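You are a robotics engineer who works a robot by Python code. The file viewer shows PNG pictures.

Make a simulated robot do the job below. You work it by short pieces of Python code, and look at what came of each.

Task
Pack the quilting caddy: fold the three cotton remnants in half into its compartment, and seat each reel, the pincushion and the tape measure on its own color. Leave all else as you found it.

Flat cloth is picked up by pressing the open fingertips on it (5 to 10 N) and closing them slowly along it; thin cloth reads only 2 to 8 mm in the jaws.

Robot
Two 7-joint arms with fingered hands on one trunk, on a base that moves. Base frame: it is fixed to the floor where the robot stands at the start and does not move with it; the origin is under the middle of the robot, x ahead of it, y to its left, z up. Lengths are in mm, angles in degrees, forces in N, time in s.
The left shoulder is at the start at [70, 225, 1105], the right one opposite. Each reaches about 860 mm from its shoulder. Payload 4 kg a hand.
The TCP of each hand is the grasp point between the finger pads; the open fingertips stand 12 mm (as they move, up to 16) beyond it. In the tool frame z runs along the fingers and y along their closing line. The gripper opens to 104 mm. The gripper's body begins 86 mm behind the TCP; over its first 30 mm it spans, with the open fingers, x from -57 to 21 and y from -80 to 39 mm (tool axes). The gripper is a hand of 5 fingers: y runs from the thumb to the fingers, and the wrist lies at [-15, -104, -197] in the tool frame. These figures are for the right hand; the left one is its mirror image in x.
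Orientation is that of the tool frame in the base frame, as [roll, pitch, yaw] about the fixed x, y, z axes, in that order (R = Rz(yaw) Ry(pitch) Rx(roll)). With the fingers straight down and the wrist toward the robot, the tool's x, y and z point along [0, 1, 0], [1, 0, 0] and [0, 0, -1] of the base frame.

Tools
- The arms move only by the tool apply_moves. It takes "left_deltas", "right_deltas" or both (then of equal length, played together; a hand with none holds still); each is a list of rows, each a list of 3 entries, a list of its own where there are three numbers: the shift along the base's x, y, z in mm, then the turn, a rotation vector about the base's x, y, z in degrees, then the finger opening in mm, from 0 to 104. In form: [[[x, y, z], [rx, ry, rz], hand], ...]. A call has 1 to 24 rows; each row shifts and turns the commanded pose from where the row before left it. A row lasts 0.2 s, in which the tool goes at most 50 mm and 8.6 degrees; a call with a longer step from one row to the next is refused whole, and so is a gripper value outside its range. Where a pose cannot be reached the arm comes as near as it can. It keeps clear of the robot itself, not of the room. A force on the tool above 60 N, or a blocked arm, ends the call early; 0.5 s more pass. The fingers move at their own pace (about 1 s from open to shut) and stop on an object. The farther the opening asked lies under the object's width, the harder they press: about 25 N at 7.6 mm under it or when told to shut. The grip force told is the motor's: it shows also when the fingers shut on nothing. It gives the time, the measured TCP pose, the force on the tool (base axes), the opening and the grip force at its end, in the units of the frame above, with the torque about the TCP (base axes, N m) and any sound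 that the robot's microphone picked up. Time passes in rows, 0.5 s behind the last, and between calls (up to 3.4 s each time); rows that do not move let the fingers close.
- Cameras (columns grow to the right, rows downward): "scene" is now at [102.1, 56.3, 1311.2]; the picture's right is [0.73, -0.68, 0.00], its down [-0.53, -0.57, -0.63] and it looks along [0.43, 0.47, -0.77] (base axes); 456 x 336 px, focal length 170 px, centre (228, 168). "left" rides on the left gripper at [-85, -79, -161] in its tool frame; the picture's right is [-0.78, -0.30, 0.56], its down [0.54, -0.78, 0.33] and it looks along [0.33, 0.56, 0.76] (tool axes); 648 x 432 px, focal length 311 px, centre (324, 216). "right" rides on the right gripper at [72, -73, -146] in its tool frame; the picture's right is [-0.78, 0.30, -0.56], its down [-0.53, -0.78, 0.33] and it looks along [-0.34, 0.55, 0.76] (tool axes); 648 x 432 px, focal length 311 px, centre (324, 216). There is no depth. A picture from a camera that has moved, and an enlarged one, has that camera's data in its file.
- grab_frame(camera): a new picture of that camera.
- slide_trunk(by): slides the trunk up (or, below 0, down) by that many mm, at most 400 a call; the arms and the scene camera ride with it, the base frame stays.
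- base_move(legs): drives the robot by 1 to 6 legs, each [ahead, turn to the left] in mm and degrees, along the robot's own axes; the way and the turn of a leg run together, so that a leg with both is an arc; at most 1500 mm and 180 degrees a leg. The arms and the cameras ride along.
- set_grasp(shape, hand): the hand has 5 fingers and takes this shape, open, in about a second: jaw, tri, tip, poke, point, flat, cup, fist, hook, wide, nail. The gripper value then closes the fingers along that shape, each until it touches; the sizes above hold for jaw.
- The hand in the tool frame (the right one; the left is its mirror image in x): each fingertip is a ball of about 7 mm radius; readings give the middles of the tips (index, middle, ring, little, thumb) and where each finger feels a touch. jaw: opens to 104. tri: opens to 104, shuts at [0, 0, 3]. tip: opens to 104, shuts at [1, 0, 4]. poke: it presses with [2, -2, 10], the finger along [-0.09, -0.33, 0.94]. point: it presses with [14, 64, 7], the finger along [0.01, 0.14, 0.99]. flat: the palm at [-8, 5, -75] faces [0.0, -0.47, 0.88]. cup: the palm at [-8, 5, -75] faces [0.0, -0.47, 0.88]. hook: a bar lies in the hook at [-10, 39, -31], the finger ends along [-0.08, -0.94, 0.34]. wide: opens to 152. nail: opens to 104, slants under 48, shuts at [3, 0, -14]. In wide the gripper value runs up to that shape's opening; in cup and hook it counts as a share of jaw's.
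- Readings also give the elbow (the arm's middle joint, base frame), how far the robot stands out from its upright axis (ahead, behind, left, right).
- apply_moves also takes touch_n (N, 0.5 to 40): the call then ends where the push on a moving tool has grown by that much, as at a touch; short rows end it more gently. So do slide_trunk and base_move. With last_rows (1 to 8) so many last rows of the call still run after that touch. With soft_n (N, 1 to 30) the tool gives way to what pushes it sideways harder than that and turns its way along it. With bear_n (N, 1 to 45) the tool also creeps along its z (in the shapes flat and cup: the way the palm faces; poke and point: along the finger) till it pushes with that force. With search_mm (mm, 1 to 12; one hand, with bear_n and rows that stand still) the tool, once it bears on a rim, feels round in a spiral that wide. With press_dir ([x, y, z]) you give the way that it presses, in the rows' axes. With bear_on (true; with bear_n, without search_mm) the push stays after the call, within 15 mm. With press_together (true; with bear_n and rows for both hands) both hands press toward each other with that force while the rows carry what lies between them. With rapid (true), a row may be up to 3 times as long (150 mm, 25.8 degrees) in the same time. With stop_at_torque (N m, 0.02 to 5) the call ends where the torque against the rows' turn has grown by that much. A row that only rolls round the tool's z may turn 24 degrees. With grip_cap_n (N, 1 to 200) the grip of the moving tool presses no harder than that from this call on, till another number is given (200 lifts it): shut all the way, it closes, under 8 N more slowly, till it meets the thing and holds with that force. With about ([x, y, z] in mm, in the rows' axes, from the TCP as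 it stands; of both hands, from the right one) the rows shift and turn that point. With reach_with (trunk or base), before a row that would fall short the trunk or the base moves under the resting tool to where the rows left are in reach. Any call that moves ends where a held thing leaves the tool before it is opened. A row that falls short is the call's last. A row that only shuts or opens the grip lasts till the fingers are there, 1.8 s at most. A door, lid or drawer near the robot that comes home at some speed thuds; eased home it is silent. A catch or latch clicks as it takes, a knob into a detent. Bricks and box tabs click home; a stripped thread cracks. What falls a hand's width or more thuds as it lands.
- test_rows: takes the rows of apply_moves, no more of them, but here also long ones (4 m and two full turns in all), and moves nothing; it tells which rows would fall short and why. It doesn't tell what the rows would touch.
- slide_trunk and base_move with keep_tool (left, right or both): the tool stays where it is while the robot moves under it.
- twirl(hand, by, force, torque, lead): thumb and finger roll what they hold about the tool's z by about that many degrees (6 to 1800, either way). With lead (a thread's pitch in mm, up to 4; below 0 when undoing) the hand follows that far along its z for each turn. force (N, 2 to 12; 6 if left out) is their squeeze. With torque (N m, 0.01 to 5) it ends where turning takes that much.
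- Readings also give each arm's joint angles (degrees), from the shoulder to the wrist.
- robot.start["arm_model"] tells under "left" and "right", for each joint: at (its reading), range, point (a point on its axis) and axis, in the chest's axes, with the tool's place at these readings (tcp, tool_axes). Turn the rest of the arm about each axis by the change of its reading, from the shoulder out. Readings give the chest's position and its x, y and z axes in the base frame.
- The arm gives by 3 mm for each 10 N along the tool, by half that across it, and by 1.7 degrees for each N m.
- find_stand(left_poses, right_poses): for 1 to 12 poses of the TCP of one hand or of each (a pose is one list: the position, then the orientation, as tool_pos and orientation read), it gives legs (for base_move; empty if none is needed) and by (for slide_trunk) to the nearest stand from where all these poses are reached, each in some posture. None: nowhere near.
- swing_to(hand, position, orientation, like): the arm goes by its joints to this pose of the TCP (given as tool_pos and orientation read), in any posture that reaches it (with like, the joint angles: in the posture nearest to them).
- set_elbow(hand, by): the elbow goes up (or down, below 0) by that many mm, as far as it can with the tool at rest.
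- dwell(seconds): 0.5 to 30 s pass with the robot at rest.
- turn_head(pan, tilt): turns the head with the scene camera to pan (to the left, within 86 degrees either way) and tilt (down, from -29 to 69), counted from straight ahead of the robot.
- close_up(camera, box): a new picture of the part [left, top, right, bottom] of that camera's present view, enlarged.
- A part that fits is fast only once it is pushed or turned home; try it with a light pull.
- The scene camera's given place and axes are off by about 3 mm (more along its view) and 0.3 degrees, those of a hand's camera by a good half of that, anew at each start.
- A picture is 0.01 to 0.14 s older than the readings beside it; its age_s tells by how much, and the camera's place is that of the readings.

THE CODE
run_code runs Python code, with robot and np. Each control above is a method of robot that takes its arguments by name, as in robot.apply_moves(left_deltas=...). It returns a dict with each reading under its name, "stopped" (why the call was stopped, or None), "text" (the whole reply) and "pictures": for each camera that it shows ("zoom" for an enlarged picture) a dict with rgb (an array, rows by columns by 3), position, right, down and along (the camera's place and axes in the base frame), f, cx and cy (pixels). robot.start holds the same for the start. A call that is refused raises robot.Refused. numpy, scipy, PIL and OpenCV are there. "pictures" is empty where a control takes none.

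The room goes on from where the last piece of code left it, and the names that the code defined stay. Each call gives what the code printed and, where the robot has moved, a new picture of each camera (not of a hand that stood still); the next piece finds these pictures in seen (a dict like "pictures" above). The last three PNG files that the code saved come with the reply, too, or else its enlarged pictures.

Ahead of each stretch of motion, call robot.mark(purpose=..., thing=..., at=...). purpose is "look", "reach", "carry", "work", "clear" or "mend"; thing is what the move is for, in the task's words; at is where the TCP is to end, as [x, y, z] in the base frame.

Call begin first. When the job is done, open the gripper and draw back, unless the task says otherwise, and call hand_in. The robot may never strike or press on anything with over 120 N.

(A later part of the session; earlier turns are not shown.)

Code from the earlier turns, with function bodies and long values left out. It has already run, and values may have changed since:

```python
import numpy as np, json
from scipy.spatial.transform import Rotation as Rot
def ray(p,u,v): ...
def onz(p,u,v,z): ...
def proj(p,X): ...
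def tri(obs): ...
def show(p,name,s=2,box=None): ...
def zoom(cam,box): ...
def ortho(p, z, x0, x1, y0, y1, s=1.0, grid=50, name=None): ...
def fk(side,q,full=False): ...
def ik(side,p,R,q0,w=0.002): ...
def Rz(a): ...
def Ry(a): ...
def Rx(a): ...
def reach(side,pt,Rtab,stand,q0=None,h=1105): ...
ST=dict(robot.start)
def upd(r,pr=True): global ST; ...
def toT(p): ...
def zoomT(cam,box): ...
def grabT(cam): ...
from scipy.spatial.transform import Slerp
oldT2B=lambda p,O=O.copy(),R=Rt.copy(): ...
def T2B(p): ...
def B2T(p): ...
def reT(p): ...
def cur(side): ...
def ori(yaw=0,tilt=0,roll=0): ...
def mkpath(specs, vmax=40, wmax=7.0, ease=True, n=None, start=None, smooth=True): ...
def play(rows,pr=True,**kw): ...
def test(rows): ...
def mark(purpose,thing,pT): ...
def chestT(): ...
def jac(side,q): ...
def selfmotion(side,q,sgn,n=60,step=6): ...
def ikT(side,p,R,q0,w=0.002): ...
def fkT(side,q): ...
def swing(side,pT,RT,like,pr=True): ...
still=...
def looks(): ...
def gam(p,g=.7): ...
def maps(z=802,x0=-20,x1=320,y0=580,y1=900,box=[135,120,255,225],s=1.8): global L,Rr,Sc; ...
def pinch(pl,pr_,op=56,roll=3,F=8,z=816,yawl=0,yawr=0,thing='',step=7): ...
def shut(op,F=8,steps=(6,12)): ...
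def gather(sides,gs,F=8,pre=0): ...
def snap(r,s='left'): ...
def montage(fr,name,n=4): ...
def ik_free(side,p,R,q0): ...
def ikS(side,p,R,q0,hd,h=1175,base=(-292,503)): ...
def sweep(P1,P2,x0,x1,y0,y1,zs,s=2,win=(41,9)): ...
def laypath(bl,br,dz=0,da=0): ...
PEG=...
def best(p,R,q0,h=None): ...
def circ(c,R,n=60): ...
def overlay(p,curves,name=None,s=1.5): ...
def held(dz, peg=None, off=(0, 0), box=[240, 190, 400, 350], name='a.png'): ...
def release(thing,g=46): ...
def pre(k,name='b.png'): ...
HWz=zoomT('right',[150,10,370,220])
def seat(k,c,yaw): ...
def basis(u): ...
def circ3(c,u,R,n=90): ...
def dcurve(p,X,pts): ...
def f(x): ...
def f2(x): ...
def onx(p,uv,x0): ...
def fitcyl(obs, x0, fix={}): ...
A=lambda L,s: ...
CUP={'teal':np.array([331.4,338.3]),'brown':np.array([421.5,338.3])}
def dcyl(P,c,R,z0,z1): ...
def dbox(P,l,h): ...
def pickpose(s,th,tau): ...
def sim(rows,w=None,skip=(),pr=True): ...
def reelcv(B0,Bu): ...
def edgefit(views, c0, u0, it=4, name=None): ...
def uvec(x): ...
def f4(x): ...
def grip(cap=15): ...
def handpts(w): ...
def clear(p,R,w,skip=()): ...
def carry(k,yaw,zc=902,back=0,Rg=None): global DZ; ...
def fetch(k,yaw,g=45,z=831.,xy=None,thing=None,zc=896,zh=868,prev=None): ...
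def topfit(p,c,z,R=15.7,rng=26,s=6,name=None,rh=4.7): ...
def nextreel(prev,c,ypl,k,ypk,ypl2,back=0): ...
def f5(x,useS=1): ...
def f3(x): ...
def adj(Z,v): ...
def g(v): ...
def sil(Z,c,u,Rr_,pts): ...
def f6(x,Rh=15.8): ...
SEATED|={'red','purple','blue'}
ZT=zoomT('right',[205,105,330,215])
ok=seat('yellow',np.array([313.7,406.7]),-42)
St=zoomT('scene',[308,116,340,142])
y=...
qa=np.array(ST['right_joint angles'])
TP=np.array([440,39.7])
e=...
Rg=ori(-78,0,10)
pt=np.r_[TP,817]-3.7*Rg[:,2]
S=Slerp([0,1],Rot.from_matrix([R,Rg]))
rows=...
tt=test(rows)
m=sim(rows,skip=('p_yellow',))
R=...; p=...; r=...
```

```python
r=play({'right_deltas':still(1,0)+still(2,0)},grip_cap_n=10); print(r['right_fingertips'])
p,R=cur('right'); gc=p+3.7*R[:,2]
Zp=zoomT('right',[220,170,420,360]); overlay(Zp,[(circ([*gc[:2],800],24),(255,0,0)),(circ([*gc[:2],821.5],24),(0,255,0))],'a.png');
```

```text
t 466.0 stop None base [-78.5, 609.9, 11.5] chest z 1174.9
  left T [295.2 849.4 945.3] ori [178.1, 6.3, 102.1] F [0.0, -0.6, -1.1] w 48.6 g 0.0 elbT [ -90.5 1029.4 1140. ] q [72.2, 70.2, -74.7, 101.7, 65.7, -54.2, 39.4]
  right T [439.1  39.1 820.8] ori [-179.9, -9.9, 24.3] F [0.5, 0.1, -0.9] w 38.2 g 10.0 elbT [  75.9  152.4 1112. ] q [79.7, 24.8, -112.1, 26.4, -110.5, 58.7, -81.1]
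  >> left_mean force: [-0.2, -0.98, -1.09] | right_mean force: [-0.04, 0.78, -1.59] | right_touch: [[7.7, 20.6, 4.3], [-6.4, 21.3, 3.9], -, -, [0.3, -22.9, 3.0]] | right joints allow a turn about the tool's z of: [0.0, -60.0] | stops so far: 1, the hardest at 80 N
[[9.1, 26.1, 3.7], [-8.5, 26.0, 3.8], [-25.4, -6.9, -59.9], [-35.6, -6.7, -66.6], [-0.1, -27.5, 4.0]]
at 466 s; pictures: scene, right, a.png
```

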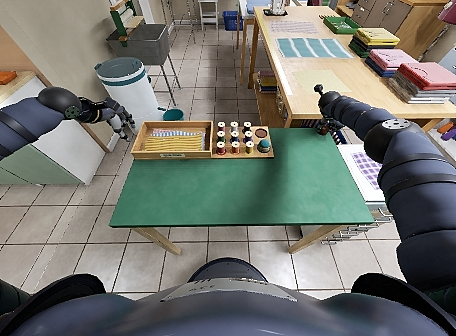

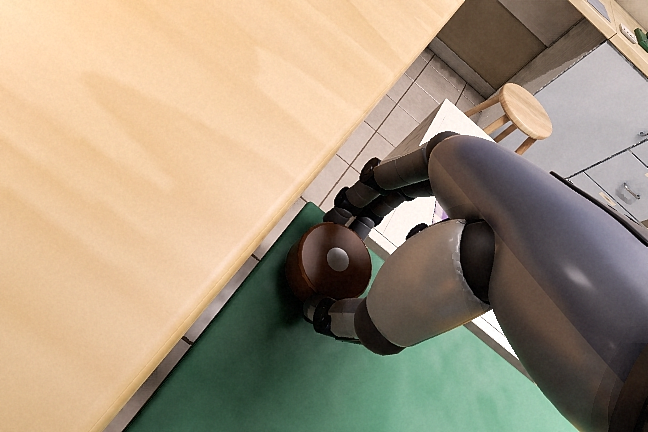

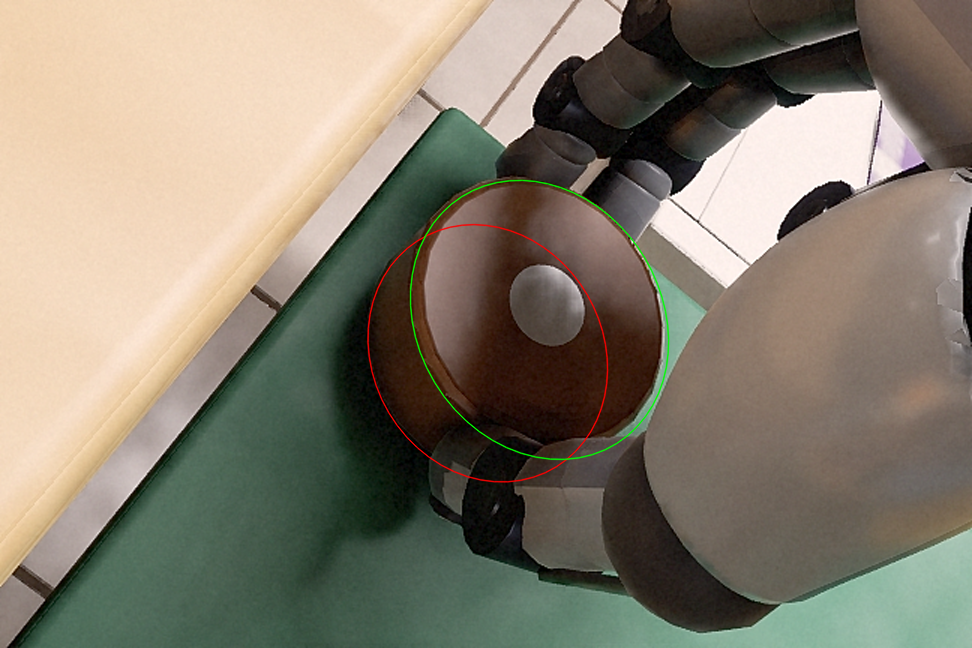

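```python
p,R=cur('right'); DZ=p[2]-800; oT=np.array([.4,1.1,3.7]); Rg=ori(-48,0,10); t=CUP['brown']-(Rg@oT)[:2]
S=Slerp([0,1],Rot.from_matrix([R,Rg]))
rows=mkpath({'right':[((p[0]-4,p[1]+3,p[2]+12),None,None),((408,110,842),S(.2).as_matrix(),None),((408,250,854),S(.8).as_matrix(),None),((t[0]-1,t[1]-10,853),Rg,None),((*t,823.5+DZ),Rg,None)]},vmax=26,wmax=5)
tt=test(rows); m=sim(rows,42,skip=('tape',),pr=False); print(len(rows['right_deltas']),tt[:40],m)
if tt.startswith('every') and m>4:
    mark('carry','tape measure',[*t,811+DZ]); r=play(rows)
    p,R=cur('right'); gc=p+R@oT
    cv=[(circ([*gc[:2],p[2]-DZ],23.3),(255,0,0)),(circ([*gc[:2],p[2]-DZ+21.5],23.3),(0,255,0)),(circ([*CUP['brown'],818.5],29),(255,255,0))]
    Zp=zoomT('right',[220,170,420,360]); overlay(Zp,cv,'a.png'); Sz2=zoomT('scene',[240,115,286,149]); overlay(Sz2,cv,'b.png',2)
```

```text
14 every row is in reach
right fingertips a 11.3
t 469.2 stop None base [-78.5, 609.9, 11.5] chest z 1173.1
  left T [295.3 849.5 945.1] ori [178.2, 6.3, 102.1] F [-0.5, 0.6, -0.2] w 48.6 g 0.0 elbT [ -90.5 1029.4 1139. ] q [72.4, 70.2, -74.6, 101.8, 65.9, -54.4, 39.3]
  right T [420.3 338.7 843.8] ori [180.0, -9.9, 54.0] F [0.4, -1.1, -2.4] w 37.4 g 9.3 elbT [  97.  198. 1157.] q [88.7, 16.4, -115.7, 63.5, -120.8, 65.3, -66.1]
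  >> right_touch: [[7.3, 21.1, 4.2], [-7.5, 21.5, 3.7], -, -, [-0.3, -23.3, 2.8]] | right joints allow a turn about the tool's z of: [40.0, -60.0] | stops so far: 1, the hardest at 80 N
at 469 s; pictures: scene, right, a.png, b.png
```

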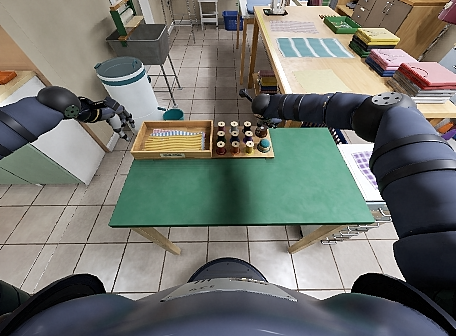

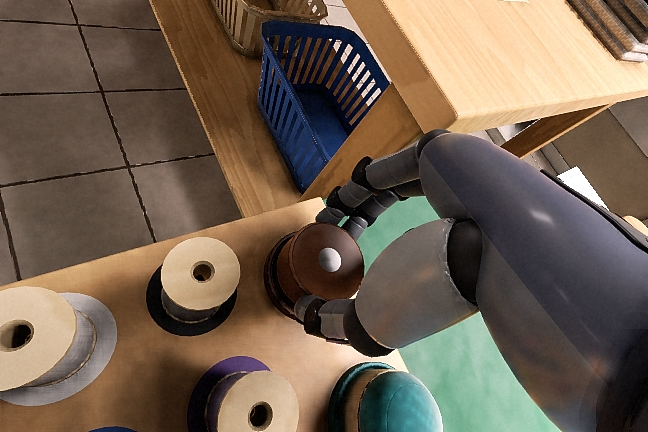

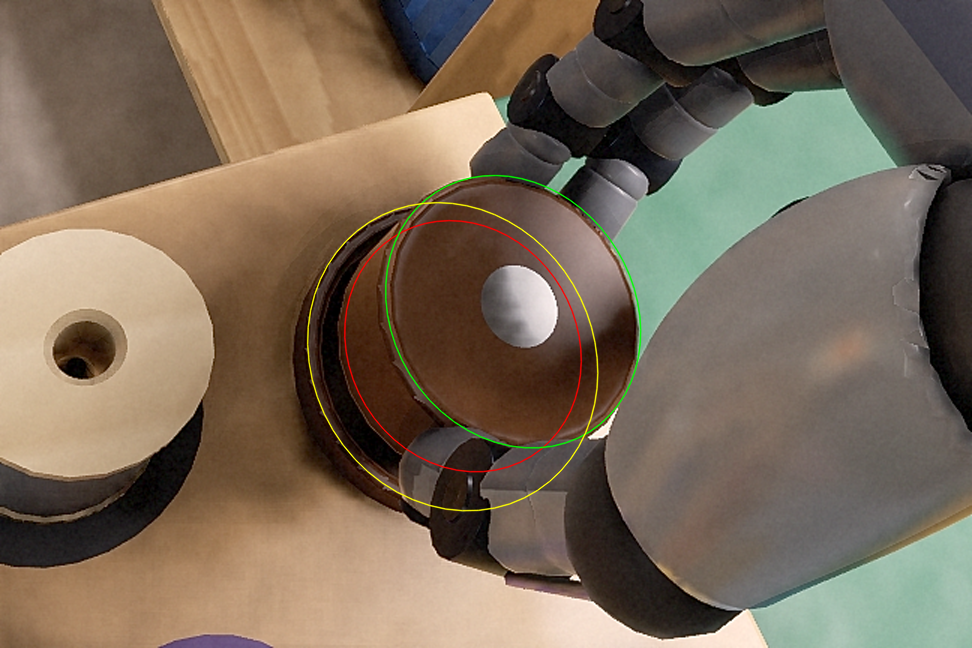

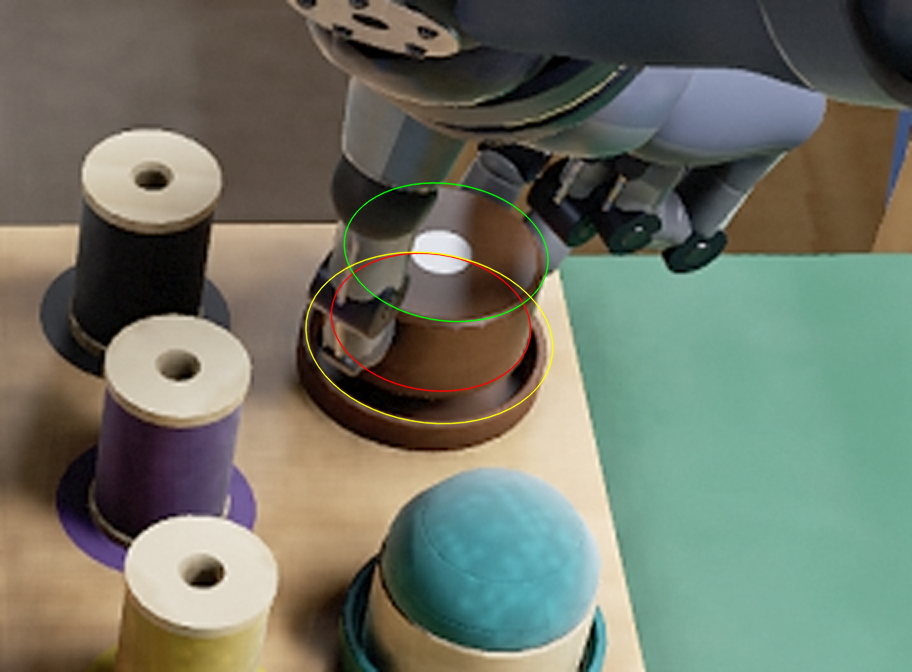

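```python
p,R=cur('right')
rows=mkpath({'right':[((p[0]-.2,p[1]-.9,809.8+DZ),None,None)]},vmax=4,ease=False)
r=play(rows,touch_n=6); p,R=cur('right'); print('foot',p[2]-DZ)
Zp=zoomT('right',[220,170,420,360]); overlay(Zp,[],'a.png'); Sz2=zoomT('scene',[240,115,286,149]); overlay(Sz2,[],'b.png',2);
```

```text
t 470.4 stop None base [-78.5, 609.9, 11.5] chest z 1173.2
  left T [294.6 849.4 945.8] ori [178.1, 6.3, 102.1] F [0.0, 0.8, 0.2] w 48.6 g 0.0 elbT [ -90.5 1029.4 1139. ] q [72.4, 70.2, -74.7, 101.8, 65.9, -54.4, 39.3]
  right T [420.3 337.4 833.7] ori [179.8, -10.0, 54.0] F [-0.5, 1.8, 4.7] w 37.4 g 10.2 elbT [  96.5  200.1 1151. ] q [87.5, 16.0, -116.1, 62.4, -121.6, 64.4, -65.8]
  >> right_touch: [[7.4, 20.8, 3.6], [-9.4, 22.3, 6.5], -, -, [-0.4, -23.4, 2.9]] | right joints allow a turn about the tool's z of: [40.0, -70.0] | stops so far: 1, the hardest at 80 N
foot 812.9000000000001
at 470 s; pictures: scene, right, a.png, b.png
```

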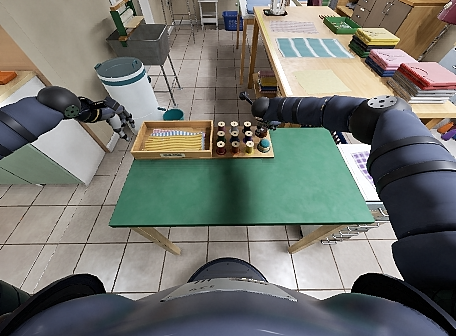

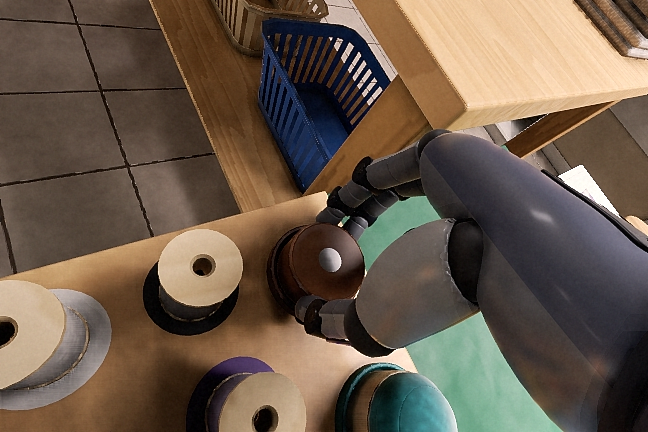

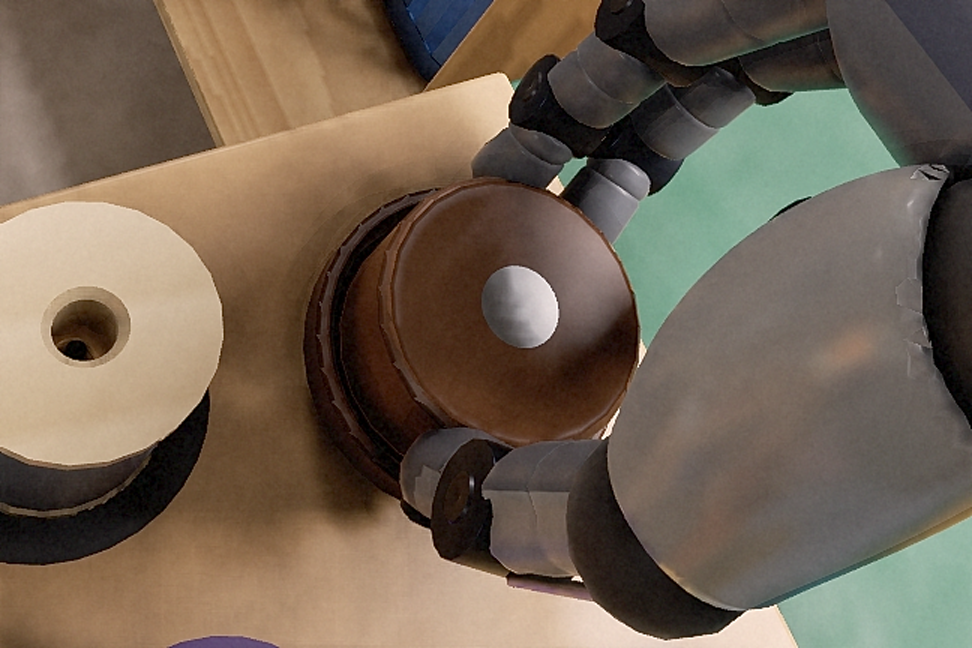

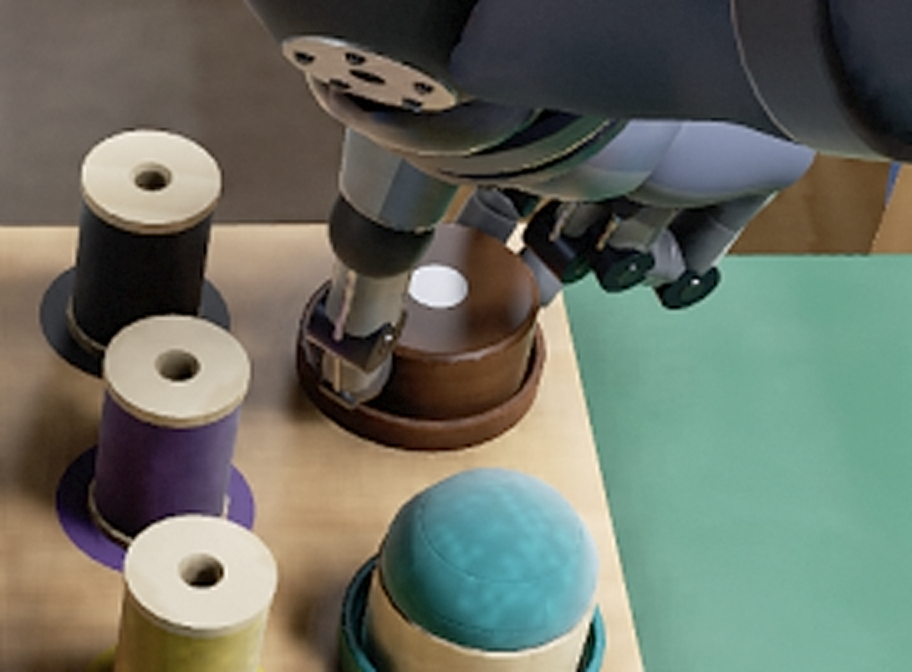

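```python
pe=np.array([215,230,950.]); mark('clear','tape measure',pe)
r=play({'right_deltas':[[[0,0,2.2],[0,0,0],0]]+still(1,60)},pr=False); print(r['right_gripper_width'],r.get('right_touch'),r['right_ft_force'],r['stopped'])
p,R=cur('right')
rows=mkpath({'right':[((p[0],p[1],872),None,60),((385,305,915),ori(-42,0,6),64),(pe,ori(-20),70)]},vmax=34,wmax=6)
tt=test(rows); m=sim(rows,skip=('tape','browncup'),pr=False); print(tt[:30],m)
if tt.startswith('every') and m>4 and r['right_gripper_width']>52: r=play(rows)
Sz=zoomT('scene',[200,112,285,165]); show(Sz,'a.png',2.2)
Sc2=zoomT('scene',[125,112,220,168]); show(Sc2,'b.png',2.2)
Hf=grabT('right'); show(Hf,'c.png',1.5)
```

```text
>> right joints allow a turn about the tool's z of: [40.0, -70.0] | stops so far: 1, the hardest at 80 N
61.6 None [0.0, 1.6, -0.2] None
every row is in reach
right fi 16.1
t 474.6 stop None base [-78.5, 609.9, 11.5] chest z 1175.2
  left T [294.9 849.3 945.4] ori [178.1, 6.3, 102.1] F [-0.3, -0.8, -1.3] w 48.6 g 0.1 elbT [ -90.5 1029.4 1140. ] q [72.1, 70.2, -74.8, 101.7, 65.7, -54.2, 39.4]
  right T [214.4 230.4 950.6] ori [179.8, -0.2, 82.2] F [0.2, 2.6, 0.0] w 71.3 g 0.0 elbT [ -52.    1. 1235.] q [112.1, 59.0, -121.7, 124.0, -126.6, 71.3, -86.7]
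  >> right joints allow a turn about the tool's z of: [290.0, -50.0] | stops so far: 1, the hardest at 80 N
at 475 s; pictures: scene, right, a.png, b.png, c.png
```

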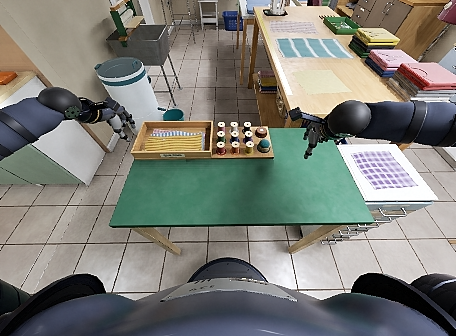

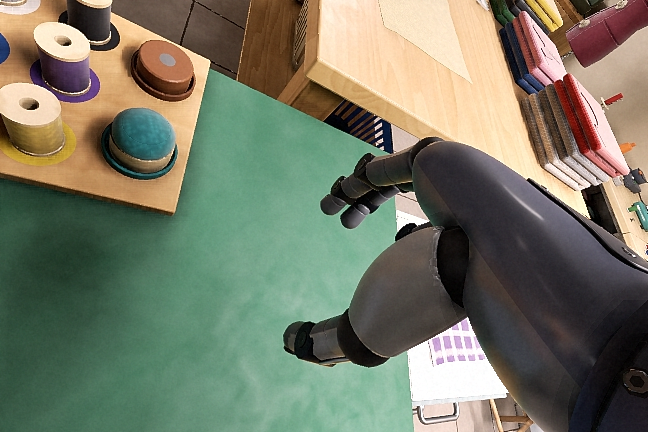

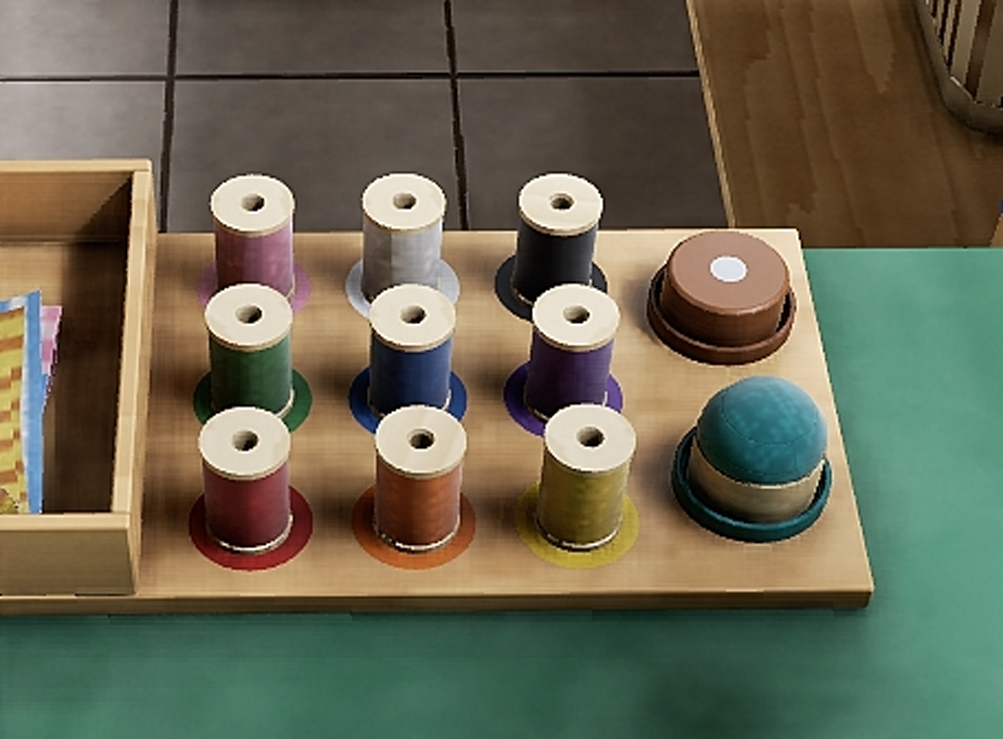

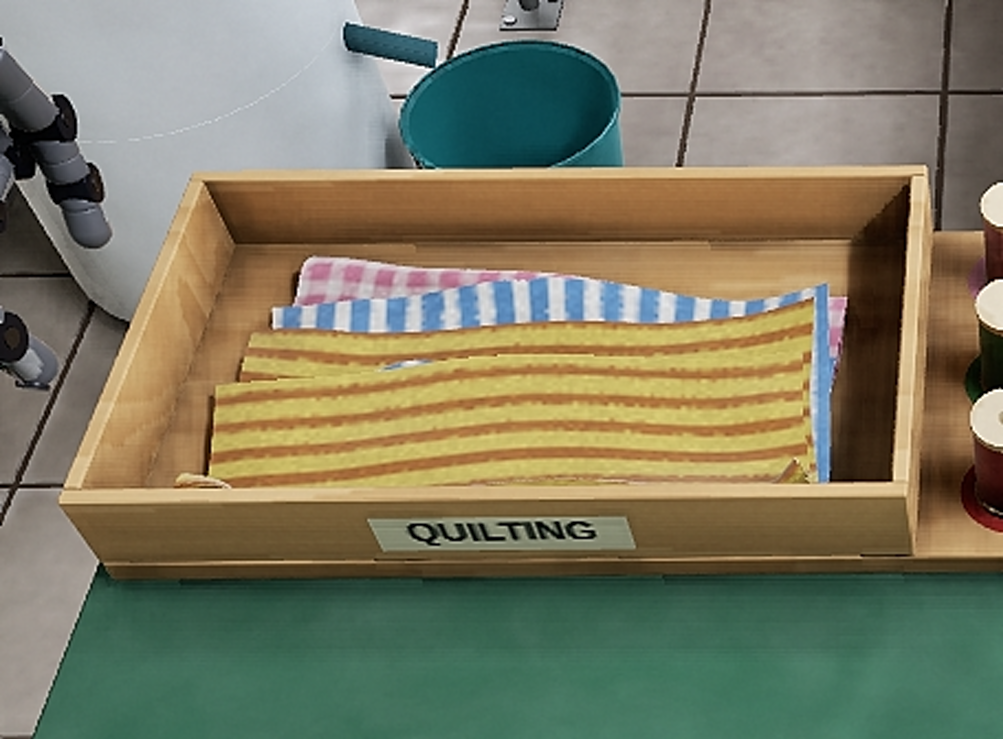

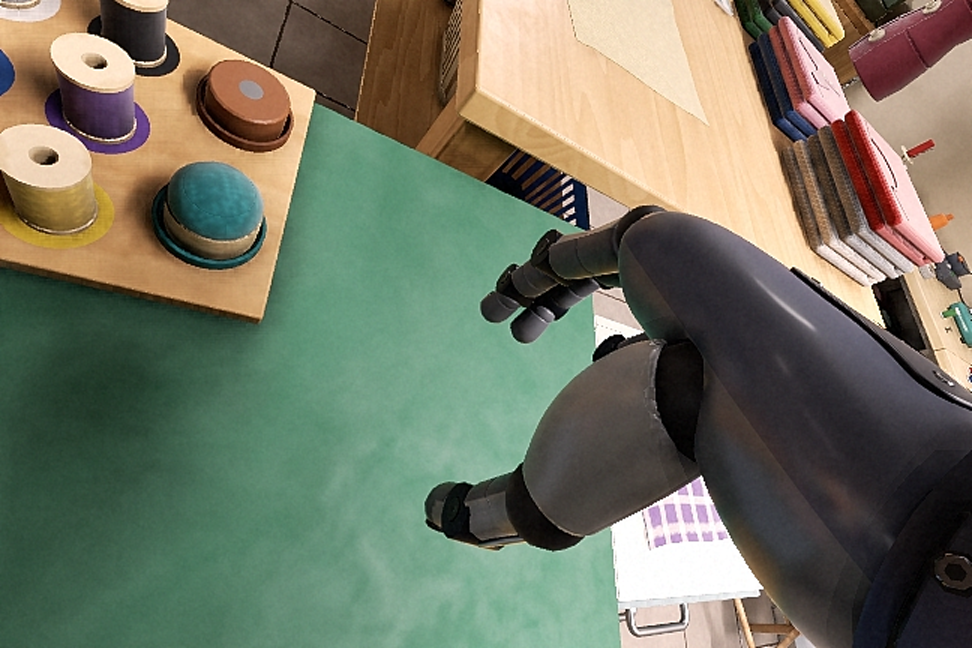

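```python
for k_ in PEG:
    cc,s2,_=topfit(Sz,PEG[k_],853.5,rng=22); print(k_,cc-PEG[k_],round(s2,2))
print('tape dot',tri([(Sz,728/2.2,269/2.2),(Hf,251/1.5,89/1.5)]))
Lz=zoomT('left',[280,0,648,360]); show(Lz,'a.png',1.6)
pl,Rl=cur('left'); pe=np.array([205,850,985.])
rows=mkpath({'left':[(pe,None,70)]},vmax=30); tt=test(rows); print(tt[:40])
if tt.startswith('every'):
    mark('clear','cotton remnants',pe); r=play(rows)
Lz2=grabT('left'); show(Lz2,'b.png',1.5)
Sf=zoomT('scene',[100,100,440,240]); show(Sf,'c.png',2.4)
```

```text
pink [ 1.1 -0.9] 0.99
white [1.2 0.6] 1.0
black [ 0.4 -0.2] 0.98
green [ 1.8 -0.1] 0.97
blue [ 0.9 -0.6] 0.94
purple [ 0.2 -1.1] 0.99
red [0.9 0.6] 0.99
orange [ 1.1 -1.2] 0.98
yellow [ 0.9 -0.9] 0.99
tape dot (array([426.1, 339.1, 830.8]), array([1.4, 1.4]))
every row is in reach
left fingertips at
t 475.9 stop None base [-78.5, 609.9, 11.5] chest z 1175.2
  left T [204.7 850.6 985.3] ori [178.1, 6.2, 102.2] F [0.3, -0.7, 0.2] w 70.6 g 0.1 elbT [-168.2 1053.3 1167. ] q [72.3, 84.9, -71.2, 120.8, 68.2, -57.8, 44.2]
  right T [214.8 230.4 950.4] ori [179.9, -0.2, 82.1] F [-1.5, 1.9, -0.8] w 71.3 g 0.1 elbT [ -50.8    1.8 1235. ] q [112.0, 58.9, -121.7, 123.8, -126.3, 71.3, -86.8]
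  >> left joints allow a turn about the tool's z of: [200.0, -130.0] | stops so far: 1, the hardest at 80 N
at 476 s; pictures: scene, left, a.png, b.png, c.png
```

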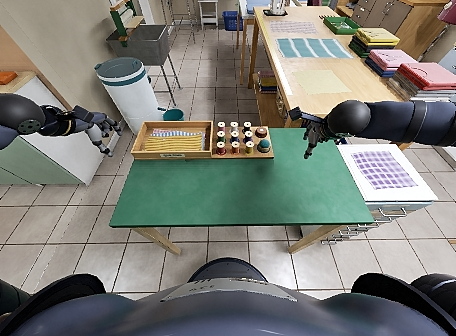

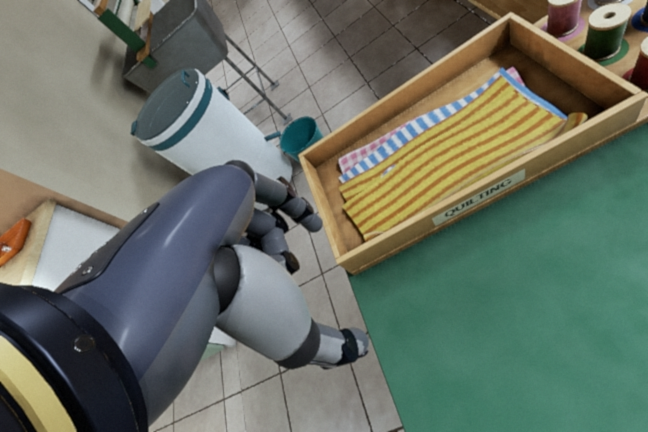

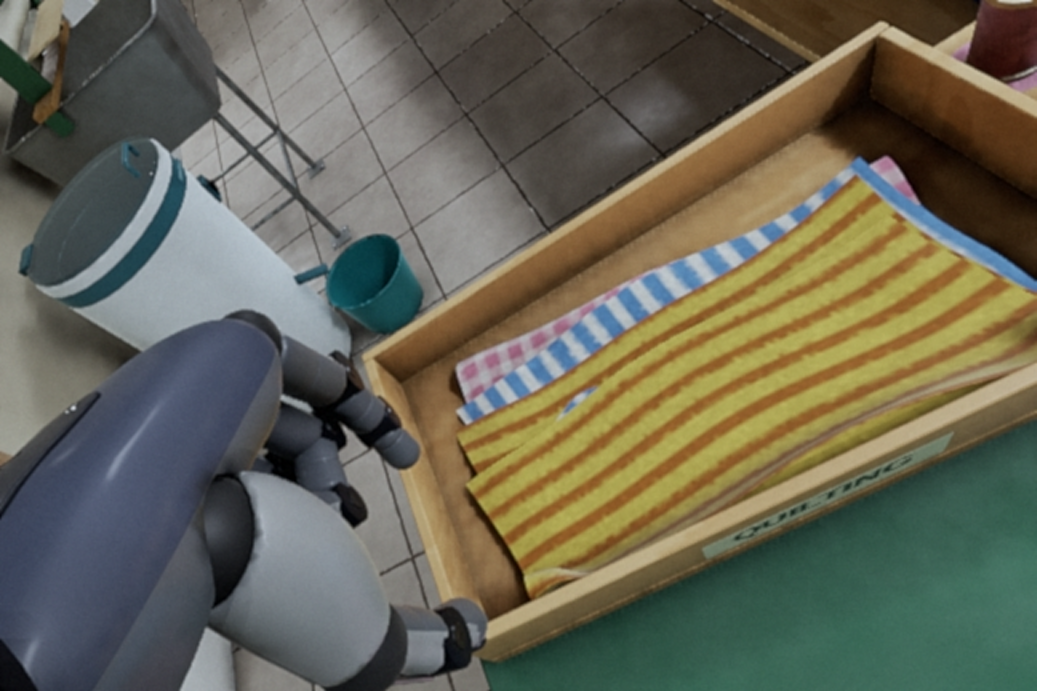

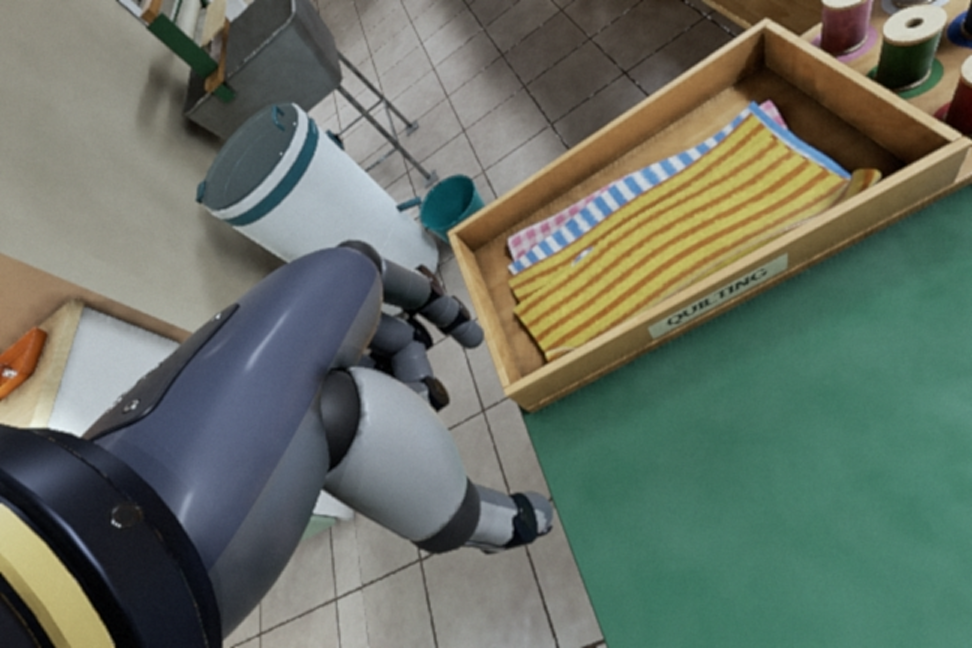

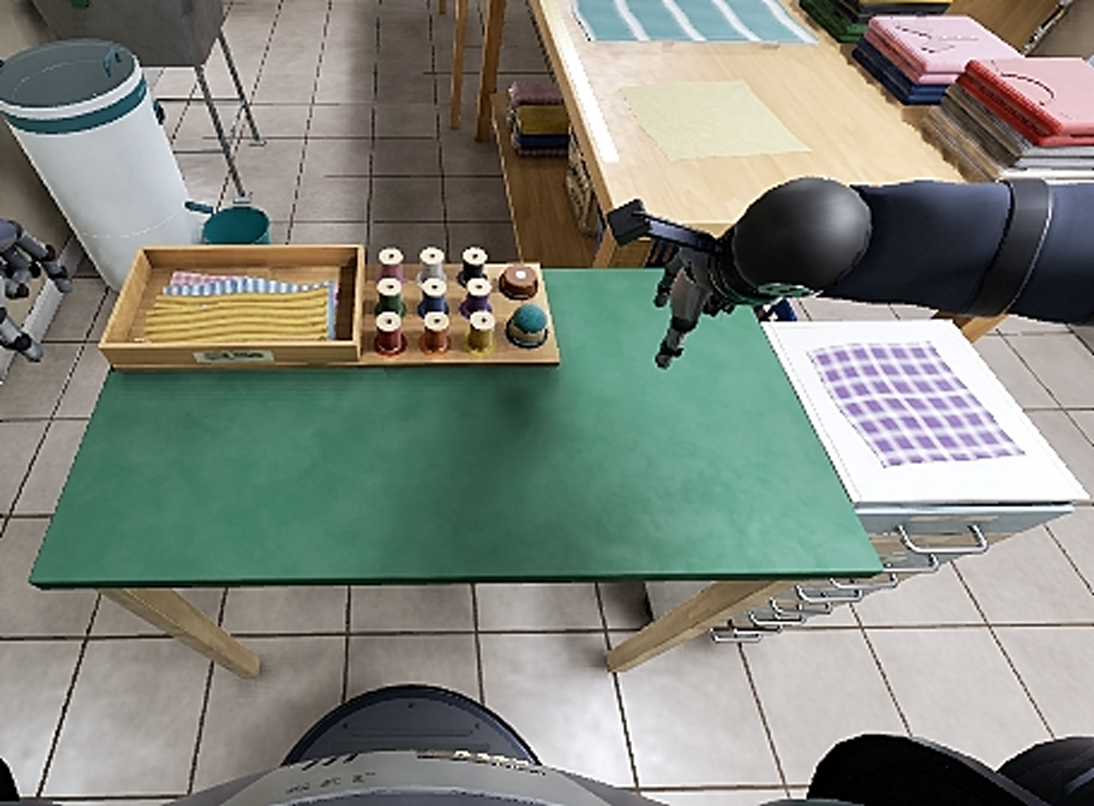

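Request:
hand_in()

```text
Handed in.
```

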